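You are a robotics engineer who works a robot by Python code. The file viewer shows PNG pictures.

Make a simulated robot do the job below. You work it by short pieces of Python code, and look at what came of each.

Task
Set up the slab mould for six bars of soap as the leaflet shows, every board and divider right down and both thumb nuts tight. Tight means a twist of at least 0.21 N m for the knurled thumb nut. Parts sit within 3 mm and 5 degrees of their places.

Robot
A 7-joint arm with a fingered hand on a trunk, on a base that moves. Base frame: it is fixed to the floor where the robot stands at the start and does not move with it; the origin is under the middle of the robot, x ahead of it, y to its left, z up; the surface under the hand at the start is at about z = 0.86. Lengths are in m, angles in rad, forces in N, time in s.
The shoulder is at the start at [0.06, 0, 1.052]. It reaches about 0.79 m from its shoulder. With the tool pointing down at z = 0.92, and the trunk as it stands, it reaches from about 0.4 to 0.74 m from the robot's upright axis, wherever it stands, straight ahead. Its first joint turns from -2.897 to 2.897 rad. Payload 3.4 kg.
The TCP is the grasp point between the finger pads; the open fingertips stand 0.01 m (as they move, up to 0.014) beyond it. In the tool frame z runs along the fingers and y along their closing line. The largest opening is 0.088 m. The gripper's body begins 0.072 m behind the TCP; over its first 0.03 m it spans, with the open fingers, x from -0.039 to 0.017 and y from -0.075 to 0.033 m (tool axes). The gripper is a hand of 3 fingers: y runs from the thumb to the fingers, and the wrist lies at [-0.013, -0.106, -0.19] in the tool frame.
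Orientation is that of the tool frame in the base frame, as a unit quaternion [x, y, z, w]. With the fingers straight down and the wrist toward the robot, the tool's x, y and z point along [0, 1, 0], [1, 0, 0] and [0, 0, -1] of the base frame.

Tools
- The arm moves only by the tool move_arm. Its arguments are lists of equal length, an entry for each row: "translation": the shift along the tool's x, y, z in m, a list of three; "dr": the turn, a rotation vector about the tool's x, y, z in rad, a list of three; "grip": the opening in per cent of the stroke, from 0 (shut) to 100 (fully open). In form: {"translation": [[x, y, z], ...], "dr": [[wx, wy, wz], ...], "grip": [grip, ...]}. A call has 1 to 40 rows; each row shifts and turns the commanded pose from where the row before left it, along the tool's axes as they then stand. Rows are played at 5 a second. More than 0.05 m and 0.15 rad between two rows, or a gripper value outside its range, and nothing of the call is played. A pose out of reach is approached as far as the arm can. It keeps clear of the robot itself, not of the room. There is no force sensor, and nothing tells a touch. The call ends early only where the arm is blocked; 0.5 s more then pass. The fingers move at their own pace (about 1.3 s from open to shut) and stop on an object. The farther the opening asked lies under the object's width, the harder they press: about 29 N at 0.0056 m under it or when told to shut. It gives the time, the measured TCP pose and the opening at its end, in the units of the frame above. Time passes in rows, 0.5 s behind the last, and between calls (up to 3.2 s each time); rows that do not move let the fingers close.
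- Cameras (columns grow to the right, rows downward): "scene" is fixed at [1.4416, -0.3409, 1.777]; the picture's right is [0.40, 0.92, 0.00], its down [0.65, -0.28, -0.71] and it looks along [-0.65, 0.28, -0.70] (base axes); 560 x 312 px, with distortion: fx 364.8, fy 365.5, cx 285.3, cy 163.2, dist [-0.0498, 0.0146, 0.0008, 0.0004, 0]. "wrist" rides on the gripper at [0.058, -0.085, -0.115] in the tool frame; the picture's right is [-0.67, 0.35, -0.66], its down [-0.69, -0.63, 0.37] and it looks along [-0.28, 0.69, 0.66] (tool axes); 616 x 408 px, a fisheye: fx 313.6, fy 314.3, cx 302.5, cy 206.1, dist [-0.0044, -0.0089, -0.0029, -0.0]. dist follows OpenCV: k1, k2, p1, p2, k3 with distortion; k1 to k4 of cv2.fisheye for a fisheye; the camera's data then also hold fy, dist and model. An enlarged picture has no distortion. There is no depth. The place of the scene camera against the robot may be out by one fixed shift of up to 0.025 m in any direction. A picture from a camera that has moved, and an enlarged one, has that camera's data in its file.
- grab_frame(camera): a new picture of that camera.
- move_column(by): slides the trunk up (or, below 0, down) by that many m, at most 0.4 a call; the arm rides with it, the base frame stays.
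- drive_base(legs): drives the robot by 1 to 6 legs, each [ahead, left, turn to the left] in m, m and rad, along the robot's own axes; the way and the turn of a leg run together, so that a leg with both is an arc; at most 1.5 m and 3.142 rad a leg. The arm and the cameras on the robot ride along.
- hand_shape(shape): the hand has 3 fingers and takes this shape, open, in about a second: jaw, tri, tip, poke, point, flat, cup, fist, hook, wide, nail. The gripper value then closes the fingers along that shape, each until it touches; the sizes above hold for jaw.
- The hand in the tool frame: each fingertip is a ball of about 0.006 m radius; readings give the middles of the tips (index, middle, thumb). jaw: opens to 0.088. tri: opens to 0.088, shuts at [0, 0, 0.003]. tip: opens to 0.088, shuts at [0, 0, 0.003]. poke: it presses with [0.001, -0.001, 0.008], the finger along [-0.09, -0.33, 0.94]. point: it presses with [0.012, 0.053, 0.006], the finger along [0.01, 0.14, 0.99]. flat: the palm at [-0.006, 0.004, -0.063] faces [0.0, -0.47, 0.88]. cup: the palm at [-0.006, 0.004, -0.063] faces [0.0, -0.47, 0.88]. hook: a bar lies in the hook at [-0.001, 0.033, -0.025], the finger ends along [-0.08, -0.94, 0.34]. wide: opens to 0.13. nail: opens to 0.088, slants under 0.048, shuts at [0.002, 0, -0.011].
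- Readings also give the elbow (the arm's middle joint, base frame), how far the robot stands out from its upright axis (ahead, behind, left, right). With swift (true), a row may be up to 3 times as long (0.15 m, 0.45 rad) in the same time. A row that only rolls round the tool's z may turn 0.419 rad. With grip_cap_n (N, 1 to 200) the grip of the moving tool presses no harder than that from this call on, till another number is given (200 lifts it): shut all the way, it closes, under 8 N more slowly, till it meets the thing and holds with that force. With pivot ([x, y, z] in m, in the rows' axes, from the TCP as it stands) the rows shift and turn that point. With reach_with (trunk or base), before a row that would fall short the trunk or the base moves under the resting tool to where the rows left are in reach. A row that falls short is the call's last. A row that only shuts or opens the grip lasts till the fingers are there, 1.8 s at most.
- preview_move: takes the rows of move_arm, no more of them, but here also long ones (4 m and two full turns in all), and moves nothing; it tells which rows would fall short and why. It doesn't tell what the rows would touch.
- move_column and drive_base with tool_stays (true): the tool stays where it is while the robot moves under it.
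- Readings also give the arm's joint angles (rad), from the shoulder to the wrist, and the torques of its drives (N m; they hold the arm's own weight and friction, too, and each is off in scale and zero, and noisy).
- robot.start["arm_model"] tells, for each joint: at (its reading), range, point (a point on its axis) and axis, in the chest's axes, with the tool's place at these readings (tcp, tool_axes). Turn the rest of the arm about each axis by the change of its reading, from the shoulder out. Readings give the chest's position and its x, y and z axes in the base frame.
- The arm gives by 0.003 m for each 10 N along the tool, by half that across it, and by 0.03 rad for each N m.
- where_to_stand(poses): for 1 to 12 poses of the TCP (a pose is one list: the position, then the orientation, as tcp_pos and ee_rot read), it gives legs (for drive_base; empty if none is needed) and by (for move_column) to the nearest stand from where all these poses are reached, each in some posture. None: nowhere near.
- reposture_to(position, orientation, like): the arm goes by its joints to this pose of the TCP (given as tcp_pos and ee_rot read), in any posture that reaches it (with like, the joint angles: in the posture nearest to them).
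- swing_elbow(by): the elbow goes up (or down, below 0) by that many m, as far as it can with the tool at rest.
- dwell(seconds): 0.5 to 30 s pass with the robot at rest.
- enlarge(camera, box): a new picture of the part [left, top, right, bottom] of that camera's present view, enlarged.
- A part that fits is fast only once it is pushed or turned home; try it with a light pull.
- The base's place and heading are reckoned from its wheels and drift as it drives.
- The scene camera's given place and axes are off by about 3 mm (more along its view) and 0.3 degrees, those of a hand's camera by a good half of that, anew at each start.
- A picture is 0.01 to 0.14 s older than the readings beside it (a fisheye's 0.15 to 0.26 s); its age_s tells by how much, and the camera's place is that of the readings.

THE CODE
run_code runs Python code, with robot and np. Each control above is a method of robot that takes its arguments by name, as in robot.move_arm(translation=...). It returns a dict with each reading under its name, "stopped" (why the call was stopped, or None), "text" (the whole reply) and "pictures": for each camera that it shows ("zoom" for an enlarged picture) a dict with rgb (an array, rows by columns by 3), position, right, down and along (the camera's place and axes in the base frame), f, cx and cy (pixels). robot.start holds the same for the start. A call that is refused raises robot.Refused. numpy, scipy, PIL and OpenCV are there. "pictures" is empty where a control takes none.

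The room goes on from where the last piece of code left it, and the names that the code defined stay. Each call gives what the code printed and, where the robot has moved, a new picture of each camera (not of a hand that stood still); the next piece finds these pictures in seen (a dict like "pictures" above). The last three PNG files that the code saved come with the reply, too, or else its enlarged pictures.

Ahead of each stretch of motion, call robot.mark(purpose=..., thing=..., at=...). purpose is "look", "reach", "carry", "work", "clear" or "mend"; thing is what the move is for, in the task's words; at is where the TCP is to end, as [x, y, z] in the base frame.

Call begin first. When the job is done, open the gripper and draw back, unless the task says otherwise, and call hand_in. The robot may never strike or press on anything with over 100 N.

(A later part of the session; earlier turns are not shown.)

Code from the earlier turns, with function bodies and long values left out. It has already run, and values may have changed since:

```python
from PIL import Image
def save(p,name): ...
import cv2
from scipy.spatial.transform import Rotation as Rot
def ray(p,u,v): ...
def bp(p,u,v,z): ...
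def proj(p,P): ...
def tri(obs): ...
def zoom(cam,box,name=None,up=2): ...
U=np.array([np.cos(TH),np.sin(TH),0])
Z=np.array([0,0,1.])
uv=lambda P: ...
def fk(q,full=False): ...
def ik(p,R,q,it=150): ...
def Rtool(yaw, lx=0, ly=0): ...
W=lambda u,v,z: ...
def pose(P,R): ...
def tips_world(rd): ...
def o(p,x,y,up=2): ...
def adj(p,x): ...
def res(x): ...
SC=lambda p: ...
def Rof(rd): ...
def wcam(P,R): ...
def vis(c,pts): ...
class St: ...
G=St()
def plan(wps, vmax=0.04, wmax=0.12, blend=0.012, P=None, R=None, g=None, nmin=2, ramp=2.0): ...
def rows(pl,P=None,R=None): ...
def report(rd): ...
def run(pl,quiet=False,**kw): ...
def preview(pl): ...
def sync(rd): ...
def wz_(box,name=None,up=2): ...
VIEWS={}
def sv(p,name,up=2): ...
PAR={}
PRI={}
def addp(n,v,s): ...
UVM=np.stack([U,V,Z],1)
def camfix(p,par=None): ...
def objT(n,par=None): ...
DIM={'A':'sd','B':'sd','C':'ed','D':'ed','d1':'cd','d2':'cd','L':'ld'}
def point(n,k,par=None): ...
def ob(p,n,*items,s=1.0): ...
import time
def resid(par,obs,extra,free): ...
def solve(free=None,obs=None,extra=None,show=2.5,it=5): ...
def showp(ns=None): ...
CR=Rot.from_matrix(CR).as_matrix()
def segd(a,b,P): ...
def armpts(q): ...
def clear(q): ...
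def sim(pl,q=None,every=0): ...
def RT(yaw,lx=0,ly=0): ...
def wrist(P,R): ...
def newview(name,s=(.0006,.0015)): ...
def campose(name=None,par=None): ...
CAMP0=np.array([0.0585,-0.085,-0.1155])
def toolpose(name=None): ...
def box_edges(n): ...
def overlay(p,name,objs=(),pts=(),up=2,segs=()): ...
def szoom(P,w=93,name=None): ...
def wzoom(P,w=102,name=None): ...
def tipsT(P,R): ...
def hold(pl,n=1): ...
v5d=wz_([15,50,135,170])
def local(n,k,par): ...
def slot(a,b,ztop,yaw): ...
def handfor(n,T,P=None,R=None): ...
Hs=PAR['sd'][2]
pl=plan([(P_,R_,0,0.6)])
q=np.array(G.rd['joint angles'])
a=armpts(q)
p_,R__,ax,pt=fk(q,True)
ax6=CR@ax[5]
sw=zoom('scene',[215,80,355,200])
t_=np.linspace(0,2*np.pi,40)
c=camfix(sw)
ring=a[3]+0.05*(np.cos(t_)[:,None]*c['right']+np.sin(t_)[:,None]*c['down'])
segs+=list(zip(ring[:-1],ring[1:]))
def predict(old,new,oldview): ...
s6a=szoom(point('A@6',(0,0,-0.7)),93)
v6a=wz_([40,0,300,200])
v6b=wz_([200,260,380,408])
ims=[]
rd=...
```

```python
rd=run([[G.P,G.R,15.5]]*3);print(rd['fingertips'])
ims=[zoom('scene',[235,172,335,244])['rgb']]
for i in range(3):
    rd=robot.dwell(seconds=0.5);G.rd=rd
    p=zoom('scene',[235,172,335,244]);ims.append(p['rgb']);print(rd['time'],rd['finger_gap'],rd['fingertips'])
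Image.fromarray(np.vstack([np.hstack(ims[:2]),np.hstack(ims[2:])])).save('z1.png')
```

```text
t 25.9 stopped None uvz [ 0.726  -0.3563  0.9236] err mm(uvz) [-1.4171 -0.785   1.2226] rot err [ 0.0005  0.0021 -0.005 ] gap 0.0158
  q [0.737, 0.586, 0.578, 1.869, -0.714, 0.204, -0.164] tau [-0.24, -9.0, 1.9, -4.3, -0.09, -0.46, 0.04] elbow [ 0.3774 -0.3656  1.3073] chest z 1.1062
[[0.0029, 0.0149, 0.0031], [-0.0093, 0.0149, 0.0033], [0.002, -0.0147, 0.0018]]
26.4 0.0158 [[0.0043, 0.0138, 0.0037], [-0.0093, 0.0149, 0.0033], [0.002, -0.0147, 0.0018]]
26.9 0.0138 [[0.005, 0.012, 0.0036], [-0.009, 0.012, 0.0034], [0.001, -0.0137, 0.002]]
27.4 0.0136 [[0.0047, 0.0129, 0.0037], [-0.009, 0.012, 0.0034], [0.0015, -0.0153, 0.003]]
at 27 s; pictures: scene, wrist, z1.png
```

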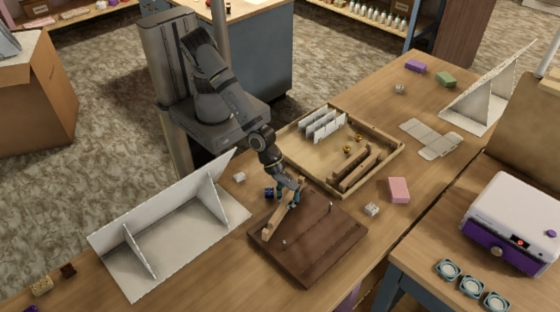

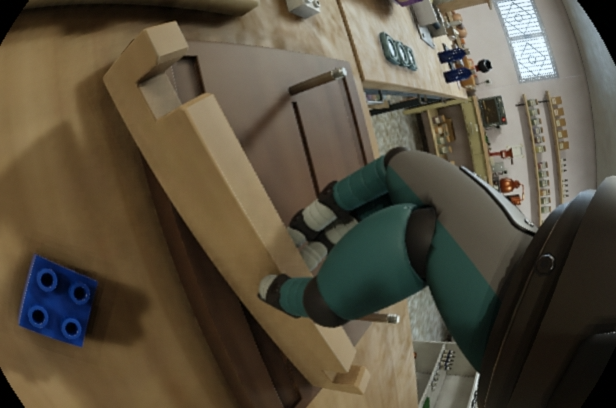

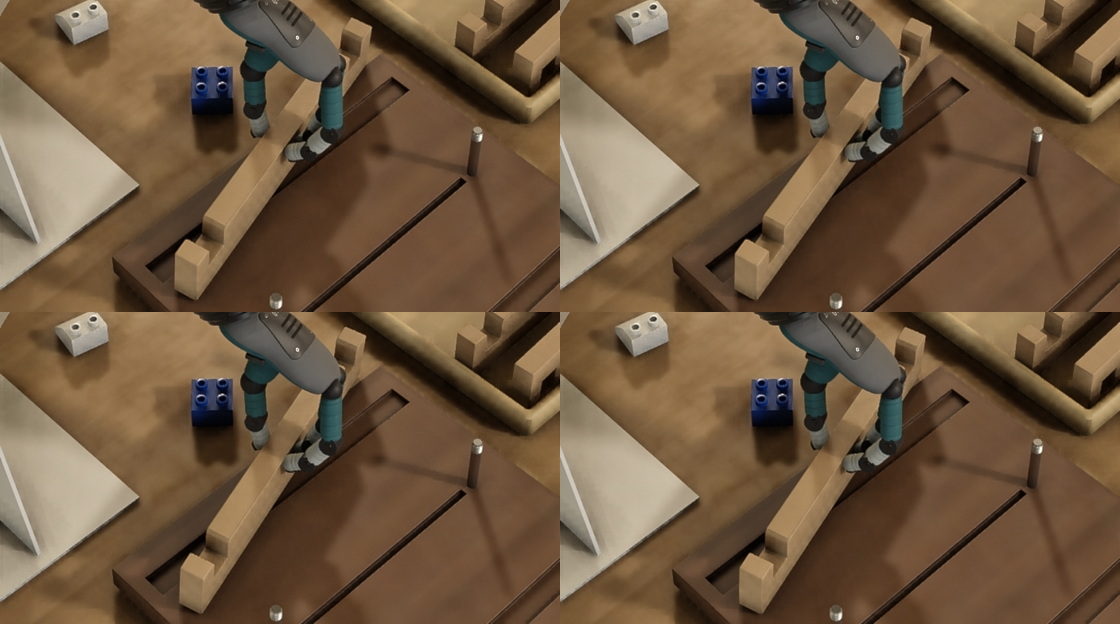

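```python
addp('en',[0.0845,0.103,0.019],0.003)   # end board notch: inner x, outer x, depth
addp('sl',[0.0305,0.0026,0.0255],0.003) # divider slots: place, half width, depth
def profile(n,par):
    kind=DIM[n.split('@')[0]];L,T,H=par[kind]
    if kind=='sd':
        a,b,d,c,e=par['sn'];ch=0.003
        half=[(a,0),(c,-ch),(c,-d),(e,-d),(e,-ch),(b,0),(L,0),(L,-H)]
        pr=[(-x,z) for x,z in half[::-1]]+half
        bx=[(-L,L,-H,-d),(-a,a,-d,0),(b,L,-d,0),(-L,-b,-d,0)]
    elif kind=='ed':
        c,e,d=par['en'];ch=0.003
        half=[(L,0),(L,-H),(e+0.0015,-H),(e,-H+ch),(e,-H+d),(c,-H+d),(c,-H+ch),(c-0.0015,-H)]
        pr=[(-x,z) for x,z in half[::-1]]+half
        bx=[(-L,L,-H+d,0),(-c+.0015,c-.0015,-H,0),(e+.0015,L,-H,0),(-L,-e-.0015,-H,0)]
    elif kind=='ld':
        c,w,d=par['sl'];half=[(c-w,0),(c-w,-d),(c+w,-d),(c+w,0),(L,0),(L,-H)]
        pr=[(-x,z) for x,z in half[::-1]]+half;bx=[(-L,L,-H,-d),(-c+w,c-w,-d,0),(c+w,L,-d,0),(-L,-c-w,-d,0)]
    else:
        c,w,d=par['sl'];half=[(L,0),(L,-H),(w,-H),(w,-H+d)]
        pr=[(-x,z) for x,z in half[::-1]]+half;bx=[(-L,L,-H+d,0),(w,L,-H,0),(-L,-w,-H,0)]
    return pr,T,[(np.array([a,-T,c]),np.array([b,T,d])) for a,b,c,d in bx]
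def ledges(n,par):
    if n=='base':
        A,B,Tb,gc,gw,gl,cw,cl,sb,sh=par['bd'];E=[]
        def rect(a0,a1,b,z): c=[(a1,b,z),(a1,-b,z),(a0,-b,z),(a0,b,z)];E.extend(zip(c,c[1:]+c[:1]))
        rect(-A,A,B,0);rect(gc-gw,gc+gw,gl,0);rect(-gc-gw,-gc+gw,gl,0);rect(-cw,cw,cl,0)
        return np.array(E,float)
    pr,T,_=profile(n,par);E=[]
    for (x0,z0),(x1,z1) in zip(pr,pr[1:]+pr[:1]):
        for y in (T,-T): E.append([(x0,y,z0),(x1,y,z1)])
        E.append([(x0,T,z0),(x0,-T,z0)])
    return np.array(E,float)
def lboxes(n,par):
    if n=='base':
        A,B,Tb=par['bd'][:3];sb,sh=par['bd'][8:]
        return [(np.array([-A,-B,-Tb]),np.array([A,B,-0.005]))]+[(np.array([-.004,s*sb-.004,0]),np.array([.004,s*sb+.004,sh])) for s in (1,-1)]
    return profile(n,par)[2]
def hidden(P,C,objs,own):
    h=np.zeros(len(P),bool)
    for n in objs:
        t,R=objT(n);p=(P-t)@R;c=(C-t)@R;d=c-p;d=np.where(abs(d)<1e-9,1e-9,d)
        m=-0.00015 if n==own else 0.0012
        for lo,hi in lboxes(n,PAR):
            t0=(lo-m-p)/d;t1=(hi+m-p)/d;a=np.minimum(t0,t1).max(1);b=np.maximum(t0,t1).min(1)
            h|=(a<b)&(b>0.002/np.linalg.norm(d,axis=1) if n!=own else b>0)&(a<1)
    return h
def handcaps():
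    P,R=G.P,G.R;T=tipsT(P,R);f=lambda *a:P+R@np.array(a);caps=[]
    for i in (0,1):
        x=G.rd['fingertips'][i][0];y=G.rd['fingertips'][i][1];k=f(x,y*0.6+0.028,-0.022);caps+=[(T[i],f(x,y+0.012,0),0.009),(f(x,y+0.012,0),k,0.010),(k,f(x,0.025,-0.06),0.011)]
    y=G.rd['fingertips'][2][1];k=f(0,y-0.012,-0.012);caps+=[(T[2],k,0.0095),(k,f(0,-0.032,-0.045),0.011),(f(0,-0.032,-0.045),f(0,-0.04,-0.08),0.015)]
    caps+=[(f(-0.004,0.015,-0.065),f(-0.01,-0.05,-0.115),0.025)]
    return caps,[(f(-0.01,-0.05,-0.115),f(-0.013,-0.106,-0.19),0.04),(f(-0.01,-0.06,-0.135),f(*CAMP0),0.012),(f(*CAMP0),f(*CAMP0)-0.01*R[:,2],0.025)]
def caphid(P,C,caps):
    h=np.zeros(len(P),bool);d=C-P;d/=np.linalg.norm(d,axis=1)[:,None]
    for a,b,r in caps:
        for s in np.linspace(0,1,8):
            w=a+s*(b-a)-P;t=(w*d).sum(1);h|=(np.linalg.norm(w-np.maximum(t,0)[:,None]*d,axis=1)<r)
    return h
from scipy.ndimage import map_coordinates
def prep(p):
    if 'lab' not in p:
        p['lab']=cv2.GaussianBlur(cv2.cvtColor(p['rgb'],cv2.COLOR_RGB2LAB).astype(np.float32),(0,0),0.8)
        c1,c2=handcaps();p['caps']=c1 if p.get('view') else c1+c2
def samples(p,n,objs,step=7):
    prep(p);c=camfix(p);t,R=objT(n);E=ledges(n,PAR);out=[];Hh,Ww=p['rgb'].shape[:2]
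    for i,(a,b) in enumerate(E):
        A,B=t+R@a,t+R@b;Ln=np.linalg.norm(B-A)
        if Ln<0.004: continue
        dist=max(0.06,np.linalg.norm((A+B)/2-c['position']));m=int(np.clip(Ln*c['f']/dist/step,2,60));mg=min(0.3,0.0015/Ln)
        for s in np.linspace(mg,1-mg,m): out.append((i,s))
    I=np.array([x[0] for x in out]);S=np.array([x[1] for x in out]);P=t+(E[I,0]+S[:,None]*(E[I,1]-E[I,0]))@R.T;Tn=(E[I,1]-E[I,0])@R.T;Tn/=np.linalg.norm(Tn,axis=1)[:,None]
    ok=(P-c['position'])@c['along']>0.02;px=proj(c,P);tn=proj(c,P+1e-4*Tn)-px;tn/=np.linalg.norm(tn,axis=1)[:,None]+1e-12
    ok&=(px[:,0]>5)&(px[:,0]<Ww-6)&(px[:,1]>5)&(px[:,1]<Hh-6);ok&=~hidden(P,c['position'],objs,n);ok&=~caphid(P,c['position'],p['caps'])
    ppm=np.abs(((proj(c,P+1e-4*np.cross(Tn,(P-c['position'])/np.linalg.norm(P-c['position'],axis=1)[:,None]))-px)*np.stack([-tn[:,1],tn[:,0]],1)).sum(1))/1e-4
    return I[ok],S[ok],px[ok],tn[ok],ppm[ok]
def gradprof(p,px,tn,off):
    nr=np.stack([-tn[:,1],tn[:,0]],1);g=0
    for k in (-3,-1,1,3):
        q=px[:,None,:]+k*tn[:,None,:]+off[...,None]*nr[:,None,:]
        f=lambda q:np.stack([map_coordinates(p['lab'][...,ch],[q[...,1],q[...,0]],order=1,mode='nearest') for ch in range(3)],-1)
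        g=g+f(q+nr[:,None,:])-f(q-nr[:,None,:])
    return np.linalg.norm(g*[1,1.5,1.5],axis=-1)/4,nr
def efit(pics,fit,objs,free,ranges=(0.004,0.002,0.001,0.0007),verbose=True):
    for rg in ranges:
        M=[]
        for p in pics:
            for n in fit:
                I,S,px,tn,ppm=samples(p,n,objs)
                if len(I)==0: continue
                Rg=np.maximum(2.5,rg*ppm) if n!='base' else np.maximum(2.0,min(rg,0.0015)*ppm)
                u=np.linspace(-1,1,41);off=Rg[:,None]*u;g,nr=gradprof(p,px,tn,off)
                pk=(g>=np.roll(g,1,1))&(g>=np.roll(g,-1,1));pk[:,[0,-1]]=False
                sc=np.where(pk,np.minimum(g,30)**0.7*np.exp(-u**2*0.8),0);j=sc.argmax(1);ar=np.arange(len(j));gm=g[ar,j];ok=(sc[ar,j]>0)&(gm>3.0)
                m=px+off[ar,j][:,None]*nr
                M.append((p,n,I[ok],S[ok],m[ok],nr[ok],np.hypot(0.6,0.00022*ppm[ok]),np.minimum(1,gm[ok]/12)))
        ix=np.cumsum([0]+[len(PAR[n]) for n in free])
        def un(x):
            par=dict(PAR)
            for i,n in enumerate(free): par[n]=x[ix[i]:ix[i+1]]
            return par
        def f(x):
            par=un(x);r=[]
            for p,n,I,S,m,nr,sg,w in M:
                t,R=objT(n,par);E=ledges(n,par);P=t+(E[I,0]+S[:,None]*(E[I,1]-E[I,0]))@R.T
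                r.append(((proj(camfix(p,par),P)-m)*nr).sum(1)/sg)
            return np.concatenate(r+[(par[n]-PRI[n][0])/PRI[n][1] for n in free])
        w0=np.concatenate([m[7] for m in M]);nm=len(w0);x=np.concatenate([PAR[n] for n in free])
        for k in range(4):
            r=f(x);J=np.stack([(f(x+1e-6*np.eye(len(x))[i])-r)/1e-6 for i in range(len(x))],1)
            w=np.ones(len(r));s=max(1.0,1.2*np.median(abs(r[:nm])));w[:nm]=0.4*np.sqrt(w0)/np.sqrt(1+(r[:nm]/s)**2)
            x=x+np.linalg.lstsq(J*w[:,None],-r*w,rcond=None)[0]
        PAR.update({k:v.copy() for k,v in un(x).items()})
    r=f(x);Jw=J*w[:,None];sd=np.sqrt(np.diag(np.linalg.inv(Jw.T@Jw)));G.sd.update({n:sd[ix[i]:ix[i+1]] for i,n in enumerate(free)})
    if verbose:
        k=0
        for m in M:
            rr=r[k:k+len(m[2])];k+=len(m[2]);print('  ',m[0].get('view'),m[1],len(rr),'med %.2f inl %.2f'%(np.median(abs(rr)),(abs(rr)<1.5).mean()) if len(rr) else '')
def escore(pics,n,objs):
    s=0;c=0
    for p in pics:
        I,S,px,tn,ppm=samples(p,n,objs,step=14)
        if len(I): g,_=gradprof(p,px,tn,np.maximum(2,0.0012*ppm)[:,None]*np.linspace(-1,1,7));s+=np.sqrt(np.minimum(g.max(1),25)).sum();c+=len(I)
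    return s/max(c,1)
def yawsearch(pics,n,objs,span=0.4,step=0.02):
    y0=PAR[n][3];best=[]
    for d in np.arange(-span,span+1e-6,step): PAR[n][3]=y0+d;best.append((escore(pics,n,objs),d))
    best.sort(reverse=True);PAR[n][3]=y0+best[0][1];print('yaw search',np.round(best[:3],3).tolist())
def eview(p,objs,draw=None,up=2):
    im=np.array(Image.fromarray(p['rgb']).resize((int(p['rgb'].shape[1]*up),int(p['rgb'].shape[0]*up)),Image.LANCZOS))
    cols=[(0,255,255),(255,0,255),(0,255,0),(255,255,0),(255,0,0),(80,120,255)]
    for j,n in enumerate(draw or objs):
        for x,y in (samples(p,n,objs,step=5)[2]+.5)*up-.5: im[int(round(y)):int(round(y))+2,int(round(x)):int(round(x))+2]=cols[j%6]
    return im
def sheet(ims,name):
    h=max(i.shape[0] for i in ims);Image.fromarray(np.hstack([np.pad(i,((0,h-i.shape[0]),(0,0),(0,0))) for i in ims])).save(name)
def relbase(n):
    t,R=objT(n);tb,Rb=objT('base');M=Rb.T@R;yaw=np.arctan2(M[1,0],M[0,0]);rv=Rot.from_matrix(Rot.from_rotvec([0,0,-yaw]).as_matrix()@M).as_rotvec()
    L,T,H=PAR[DIM[n.split('@')[0]]];f=lambda k:Rb.T@(point(n,k)-tb)*1000
    print(n,'top',f((0,0,0)).round(1),'yaw %.4f roll %.4f pitch %.4f'%(yaw,rv[0],rv[1]),'bottom ends',f((1,0,-1)).round(1),f((-1,0,-1)).round(1))
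newview('v7');predict('A@5','A@7','v5');PAR['A@7'][3]+=0.3;PAR['A@7'][4]+=0.08
pics=[szoom(point('A@7',(0,0,-0.3)),120),wz_([80,10,280,210]),wz_([210,240,390,408]),wz_([230,40,400,200])]
objs=['A@7','base'];yawsearch(pics[:3],'A@7',objs,0.2);efit(pics,objs,objs,['A@7','v7']);showp(['A@7','v7']);relbase('A@7')
sheet([eview(pics[0],objs)],'z1.png');sheet([eview(p,objs,up=1.25) for p in pics[1:3]],'z2.png')
```

```text
yaw search [[3.003, 0.06], [2.858, 0.04], [2.669, 0.08]]
   None A@7 90 med 1.28 inl 0.57
   None base 174 med 0.76 inl 0.93
   v7 A@7 195 med 0.81 inl 0.80
   v7 base 36 med 0.23 inl 0.92
   v7 A@7 47 med 0.60 inl 0.79
   v7 base 78 med 0.98 inl 0.73
   v7 A@7 15 med 0.83 inl 0.67
   v7 base 151 med 0.28 inl 0.93
A@7 [ 0.7282 -0.3576  0.9278  1.9298  0.0351  0.0001] +- [0.0002 0.0002 0.0002 0.0016 0.0062 0.0017]
v7 [-0.001  -0.0011 -0.0002 -0.0021  0.0007 -0.0009] +- [0.0002 0.0003 0.0002 0.0008 0.0009 0.0007]
A@7 top [-95.4  -0.1  44. ] yaw 1.9164 roll 0.0351 pitch 0.0001 bottom ends [-138.4  114.8    1.2] [ -55.2 -116.     1.2]
at 27 s; pictures: z1.png, z2.png
```

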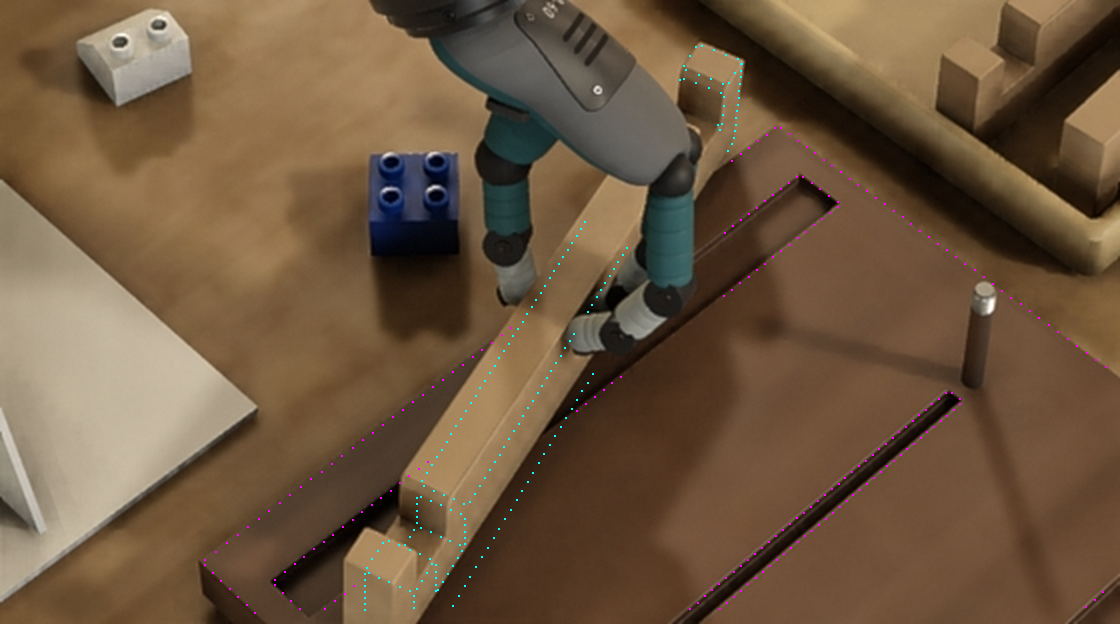

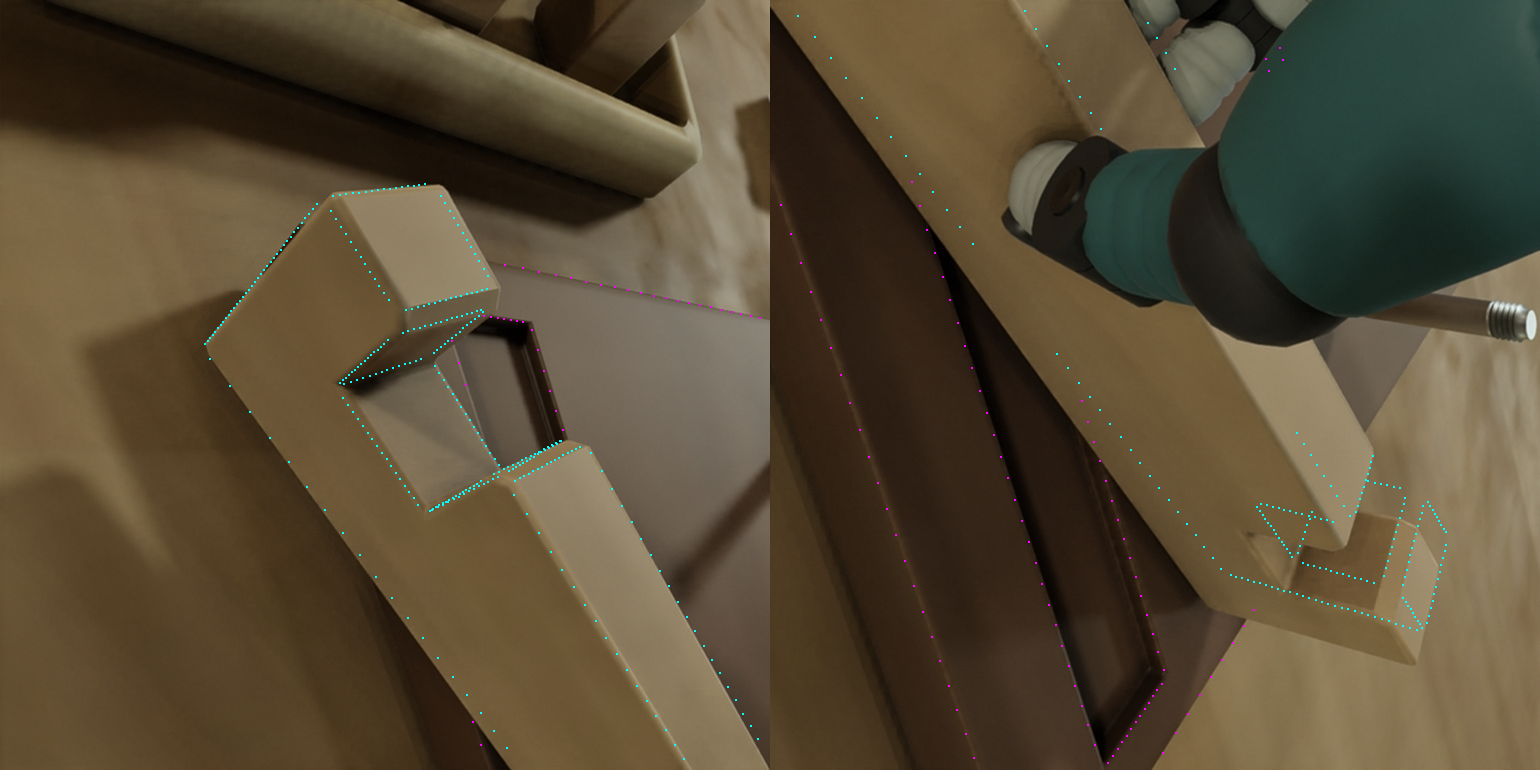

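```python
def fscore(pics,n,objs):
    s=0;c=0
    for p in pics:
        I,S,px,tn,ppm=samples(p,n,objs,step=10)
        if len(I):
            g,_=gradprof(p,px,tn,np.maximum(1,0.0004*ppm)[:,None]*np.linspace(-1,1,5));w=np.clip(2000/np.maximum(ppm,500),0.4,1)
            s+=(w*np.sqrt(np.minimum(g.max(1),25))).sum();c+=w.sum()
    return s/max(c,1)
def multifit(pics,n,objs,dyaws=(-0.06,-0.03,0,0.03,0.06),shifts=((0,0),),view=None,fit=None):
    x0=PAR[n].copy();res_=[]
    for dy in dyaws:
        for sh in shifts:
            PAR[n]=x0.copy();PAR[n][3]+=dy;PAR[n][:2]+=sh
            efit(pics,[n],objs,[n],ranges=(0.008,0.005,0.003,0.0015),verbose=False);res_.append((fscore(pics,n,objs),PAR[n].copy()))
    res_.sort(key=lambda a:-a[0]);print('scores',[round(float(a[0]),2) for a in res_]);PAR[n]=res_[0][1]
    efit(pics,fit or [n,'base'],objs,[n]+([view] if view else []),ranges=(0.0015,0.001,0.0007))
t=time.time();PAR['A@7'][:2]=[0.726,-0.357];multifit(pics,'A@7',objs,view='v7');print(time.time()-t);showp(['A@7','v7']);relbase('A@7')
def board(pics,objs,name='z1.png',draw=None):
    sc=[eview(p,objs,draw,up=1.375) for p in pics if not p.get('view')];wr=[eview(p,objs,draw,up=1.25) for p in pics if p.get('view')][:2]
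    rows_=[np.hstack(r_) for r_ in (sc[:2],wr) if r_];w=max(r_.shape[1] for r_ in rows_)
    Image.fromarray(np.vstack([np.pad(r_,((0,0),(0,w-r_.shape[1]),(0,0))) for r_ in rows_])).save(name)
board(pics,objs)
```

```text
scores [4.16, 4.16, 4.16, 4.16, 2.75]
   None A@7 146 med 1.34 inl 0.61
   None base 172 med 0.75 inl 0.95
   v7 A@7 221 med 0.30 inl 0.87
   v7 base 36 med 0.28 inl 0.92
   v7 A@7 166 med 0.42 inl 0.89
   v7 base 71 med 0.43 inl 0.94
   v7 A@7 19 med 0.16 inl 1.00
   v7 base 151 med 0.24 inl 0.93
3.37044358253479
A@7 [ 0.7257 -0.3586  0.9283  1.8994  0.0727 -0.0009] +- [0.0001 0.0001 0.0001 0.001  0.0029 0.0014]
v7 [-0.0015 -0.0014 -0.0001 -0.0013  0.0007 -0.0013] +- [0.0002 0.0002 0.0002 0.0007 0.0009 0.0007]
A@7 top [-97.9  -1.1  44.5] yaw 1.8860 roll 0.0727 pitch -0.0009 bottom ends [-138.9  114.6    1.9] [ -62.8 -118.6    1.7]
at 27 s; pictures: z1.png
```

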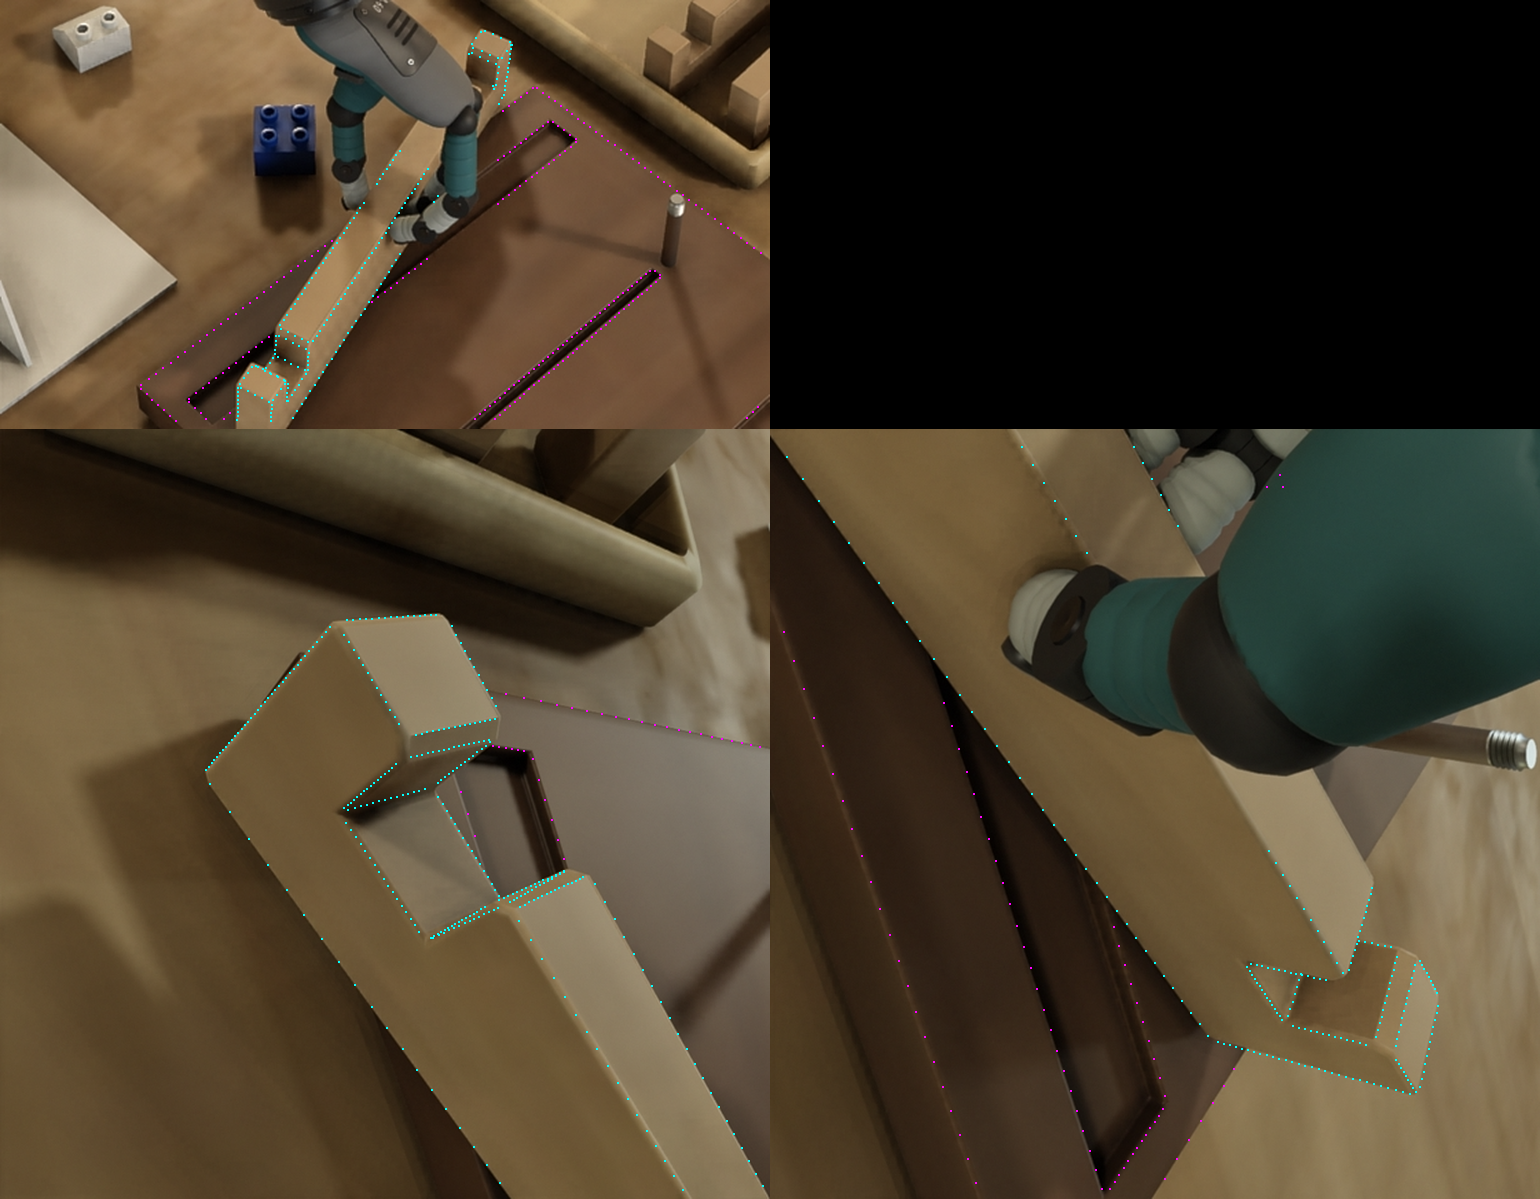

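```python
P_,R_=handfor('A@7',slot(-PAR['bd'][3],0,Hs+0.004,np.pi/2));print(uv(P_),wrist(P_,R_))
pl=plan([(G.P+0.002*Z,None,None,0.3),(P_,R_,None,0.45)]);sim(pl)
rd=run(hold(pl,2));print(rd['fingertips'])
def measure(old,new,oldview,view,objs,boxes=([80,10,280,210],[210,240,390,408],[230,40,400,200]),sw=120,**kw):
    newview(view);predict(old,new,oldview)
    pics=[szoom(point(new,(0,0,-0.6)),sw)]+[wz_(b) for b in boxes]
    ob_=[new]+objs;multifit(pics,new,ob_,view=view,fit=ob_,**kw);print(view,PAR[view]);relbase(new);board(pics,ob_);G.pics=pics
    Pt,Rt=toolpose();print('tool-cmd',uv(Pt-G.P),uv(Rot.from_matrix(Rt@G.R.T).as_rotvec()))
```

```text
[ 0.7329 -0.3551  0.9249] [ 0.6257 -0.3216  1.1117]
rows 9 q [ 0.06  0.51 -0.12  1.9  -0.74  0.07  0.4 ] err 0.0001 clear 0.076 cam 0.139 ext 0.397
t 29.9 stopped None uvz [ 0.7331 -0.3547  0.9262] err mm(uvz) [0.1679 0.3621 1.2772] rot err [-0.0009  0.0056 -0.0045] gap 0.0146
  q [0.082, 0.504, -0.098, 1.897, -0.735, 0.087, 0.391] tau [-0.05, -9.76, -0.33, -4.65, -0.08, -0.39, 0.04] elbow [ 0.397  -0.2783  1.3174] chest z 1.1062
[[0.0054, 0.0123, 0.0043], [-0.0099, 0.0125, 0.003], [0.0009, -0.0141, 0.0024]]
at 30 s; pictures: scene, wrist
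```

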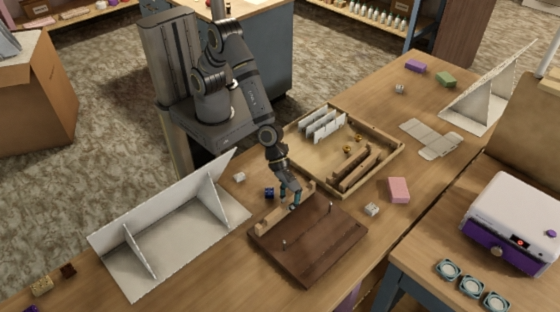

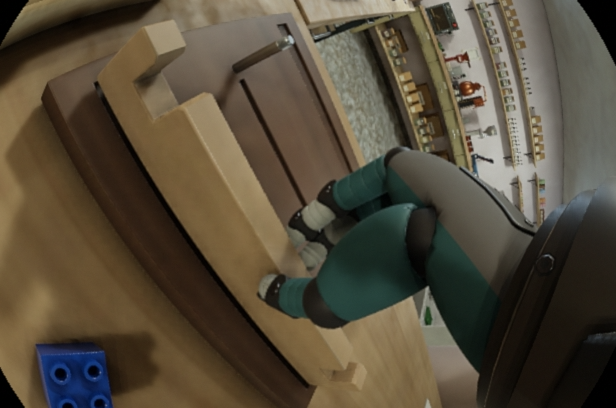

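```python
measure('A@7','A@8','v7','v8',['base'])
```

```text
scores [4.12, 4.12, 4.12, 4.11, 4.08]
   None A@8 185 med 1.19 inl 0.78
   None base 132 med 0.52 inl 0.95
   v8 A@8 228 med 0.55 inl 0.87
   v8 base 117 med 0.35 inl 0.98
   v8 A@8 151 med 0.43 inl 0.91
   v8 base 60 med 0.83 inl 0.83
   v8 A@8 19 med 0.06 inl 1.00
   v8 base 170 med 0.38 inl 1.00
v8 [-0.0014 -0.0002 -0.0009 -0.0001  0.0005 -0.0011]
A@8 top [-91.    0.5  46.3] yaw 1.5879 roll 0.0489 pitch -0.0184 bottom ends [-95.2 123.9   5.8] [ -91.  -121.3    1.3]
tool-cmd [ 0.0004 -0.0012 -0.0001] [-0.001   0.002  -0.0036]
at 30 s; pictures: z1.png
```

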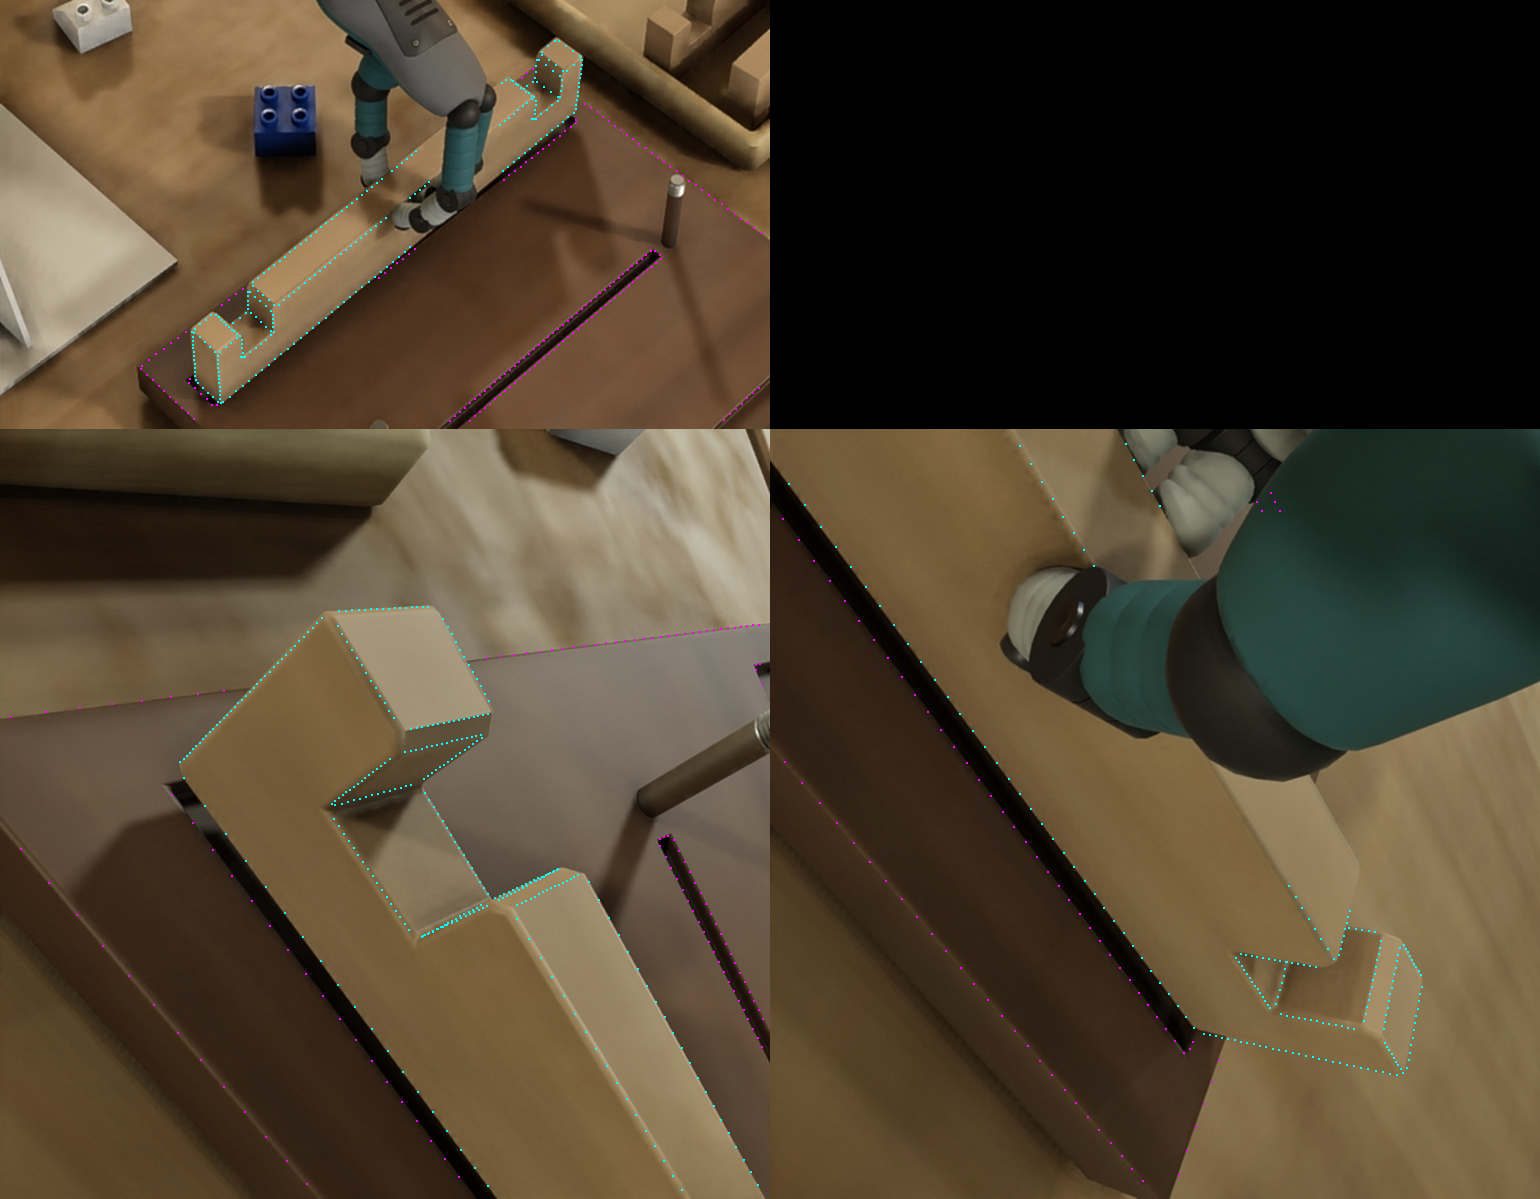

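```python
P_,R_=handfor('A@8',slot(-PAR['bd'][3],0,Hs+0.003,np.pi/2))
pl=hold(plan([(P_,R_,None,0.15)],nmin=3))
pl+=plan([(P_-0.0075*Z,None,None,0.06)],P=P_,R=R_);sim(pl)
rd=run(hold(pl,1));print(rd['fingertips'])
```

```text
rows 13 q [-0.23  0.55 -0.44  1.96 -0.69 -0.07  0.48] err 0.0001 clear 0.109 cam 0.175 ext 0.388
t 33.3 stopped None uvz [ 0.7299 -0.355   0.9207] err mm(uvz) [-0.6608  0.7612  3.7926] rot err [ 0.0017  0.0055 -0.0025] gap 0.0145
  q [-0.192, 0.534, -0.401, 1.957, -0.705, -0.047, 0.48] tau [-0.04, -7.76, -1.06, -2.39, -0.09, 0.08, 0.06] elbow [ 0.3992 -0.2475  1.3147] chest z 1.1062
[[0.0041, 0.0133, 0.0034], [-0.0087, 0.0123, 0.0036], [0.001, -0.0148, 0.0019]]
at 33 s; pictures: scene, wrist
```

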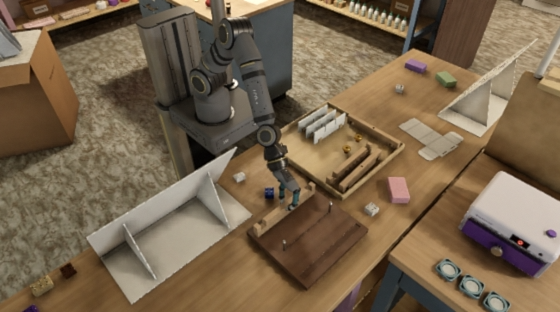

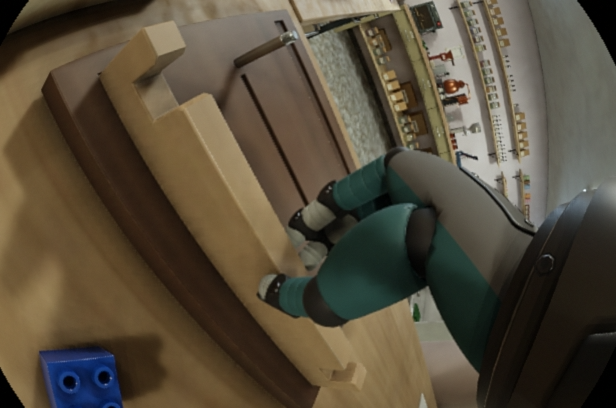

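```python
measure('A@8','A@9','v8','v9',['base'],dyaws=(-0.03,0,0.03))
```

```text
scores [3.75, 3.75, 3.74]
   None A@9 190 med 0.62 inl 0.88
   None base 161 med 0.76 inl 0.93
   v9 A@9 228 med 0.46 inl 0.85
   v9 base 121 med 0.39 inl 0.86
   v9 A@9 148 med 0.53 inl 0.94
   v9 base 51 med 2.24 inl 0.27
   v9 A@9 18 med 0.38 inl 1.00
   v9 base 172 med 0.23 inl 1.00
v9 [-0.0013 -0.0012 -0.0008 -0.0008  0.0004 -0.0009]
A@9 top [-94.8  -0.   40.5] yaw 1.5697 roll -0.0093 pitch 0.0009 bottom ends [-94.3 122.6  -2.5] [ -94.5 -122.7   -2.2]
tool-cmd [-0.0009 -0.0011  0.0025] [-0.      0.0039 -0.0034]
at 33 s; pictures: z1.png
```

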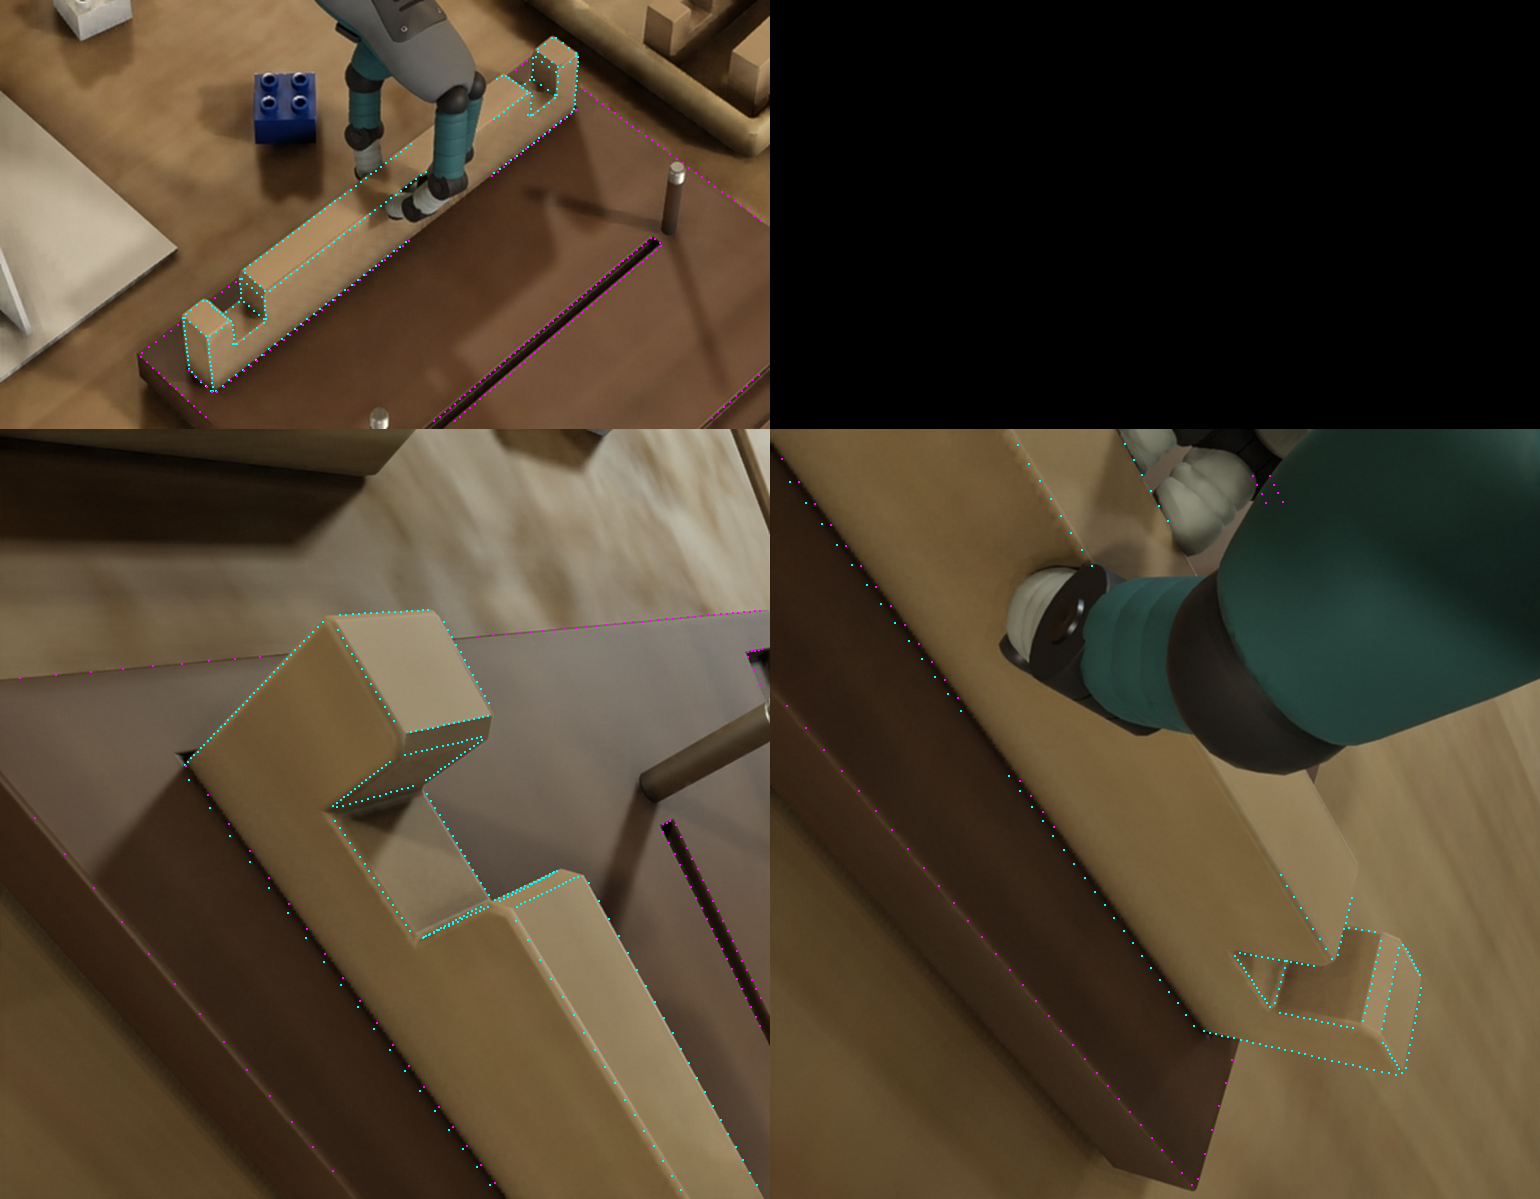

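```python
_lb=lboxes
def lboxes(n,par):
    if n!='base': return _lb(n,par)
    A,B,Tb,gc,gw,gl,cw,cl,sb,sh=par['bd'];f=lambda a0,a1,b0,b1,z=-0.0003:(np.array([a0,b0,-Tb]),np.array([a1,b1,z]))
    return [f(-A,A,-B,B,-0.006),f(-A,-gc-gw,-B,B),f(gc+gw,A,-B,B),f(-gc+gw,-cw,-B,B),f(cw,gc-gw,-B,B),f(-A,A,gl,B),f(-A,A,-B,-gl),f(-cw,cw,cl,B),f(-cw,cw,-B,-cl)]+[(np.array([-.004,s*sb-.004,0]),np.array([.004,s*sb+.004,sh])) for s in (1,-1)]
efit(G.pics,['A@9','base'],['A@9','base'],['A@9','v9'],ranges=(0.0015,0.001,0.0007));relbase('A@9')
pz=wzoom(point('base',('g',1,1,1)),50);c=camfix(pz)
A_,B_,Tb,gc,gw,gl,cw,cl,sb,sh=PAR['bd']
f=lambda a,b,z:point('base',('abs',a,b,z))
segs=[(f(gc+gw-0.001,gl-0.001-0.004*i,-0.001*(i+1)),f(gc+gw-0.001,gl-0.001-0.004*(i+1),-0.001*(i+1))) for i in range(6)]
im=Image.fromarray(v5d['rgb'][240:400,420:600]).resize((900,800),Image.BICUBIC);im=np.clip(np.array(im).astype(float)*1.9,0,255).astype(np.uint8);c=camfix(v5d)
for i in range(6):
    P=np.array([f(-gc+gw-0.001,gl-0.004-0.0005*k-0.004*i,-0.001*(i+1)) for k in range(8)])
    for x,y in (proj(c,P)-[420,240]+.5)*5: cv2.circle(im,(int(x),int(y)),1,(0,255,255) if i%2 else (255,0,0),-1)
Image.fromarray(im).save('z1.png')
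```

```text
None A@9 151 med 0.57 inl 0.85
   None base 163 med 0.76 inl 0.93
   v9 A@9 208 med 0.42 inl 0.86
   v9 base 119 med 0.26 inl 0.96
   v9 A@9 116 med 0.52 inl 0.95
   v9 base 41 med 0.32 inl 0.83
   v9 A@9 18 med 0.17 inl 1.00
   v9 base 171 med 0.31 inl 1.00
A@9 top [-94.9  -0.   40.6] yaw 1.5697 roll -0.0020 pitch 0.0011 bottom ends [-94.7 122.6  -2.4] [ -95.  -122.8   -2.1]
at 33 s; pictures: z1.png
```

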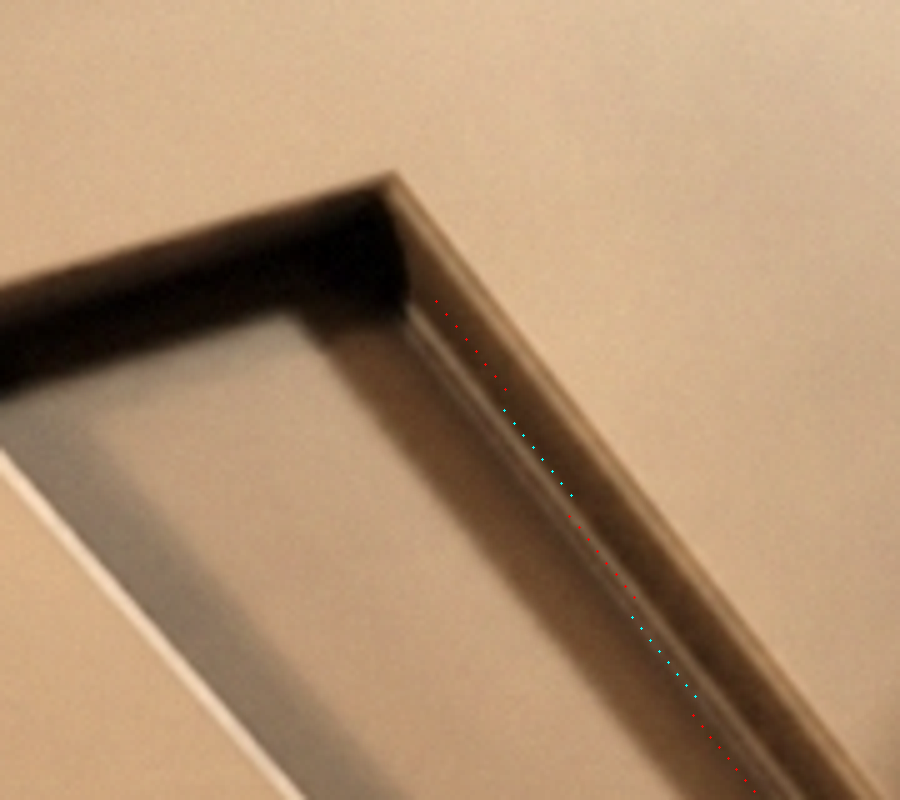

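```python
robot.mark(purpose='work',thing='first notched side board',at=[float(a) for a in G.P+0.0013*U-0.0005*Z])
rd=run(hold(plan([(G.P+0.0013*U-0.0005*Z,None,None,0.1)]),1));print(rd['fingertips'])
```

```text
t 34.2 stopped None uvz [ 0.7295 -0.3566  0.9186] err mm(uvz) [-2.3451 -0.8048  2.1926] rot err [ 0.0017  0.0055 -0.0025] gap 0.0145
  q [-0.19, 0.539, -0.4, 1.951, -0.703, -0.047, 0.48] tau [0.22, -7.62, -1.28, -2.88, -0.06, 0.03, -0.01] elbow [ 0.4    -0.247   1.3129] chest z 1.1062
[[0.0037, 0.0137, 0.0036], [-0.0094, 0.0134, 0.0039], [0.001, -0.0148, 0.0019]]
at 34 s; pictures: scene, wrist
```

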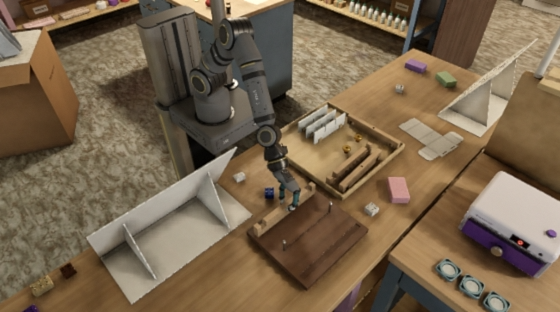

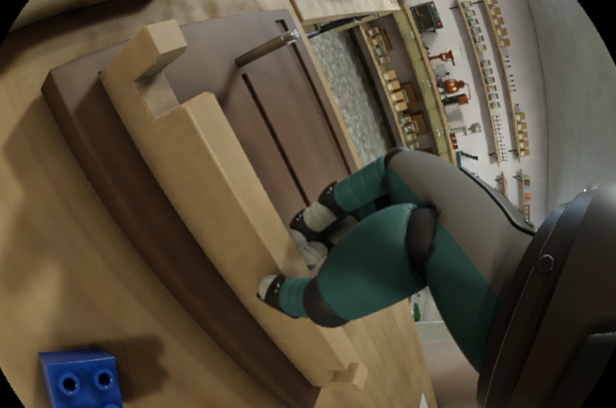

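```python
measure('A@9','A@10','v9','v10',['base'],dyaws=(0,))
```

```text
scores [3.33]
   None A@10 142 med 1.50 inl 0.50
   None base 158 med 0.76 inl 0.93
   v10 A@10 206 med 0.36 inl 0.83
   v10 base 117 med 0.50 inl 0.75
   v10 A@10 113 med 0.48 inl 0.93
   v10 base 61 med 0.72 inl 0.54
   v10 A@10 20 med 0.13 inl 1.00
   v10 base 171 med 0.21 inl 0.99
v10 [-0.0011 -0.0014 -0.0001 -0.0011 -0.0003  0.0002]
A@10 top [-93.6   0.4  40.1] yaw 1.5715 roll 0.0119 pitch 0.0005 bottom ends [-94.2 123.   -2.8] [ -94.  -122.3   -2.7]
tool-cmd [-0.001  -0.0007  0.0013] [-0.0005  0.0042 -0.0028]
at 34 s; pictures: z1.png
```

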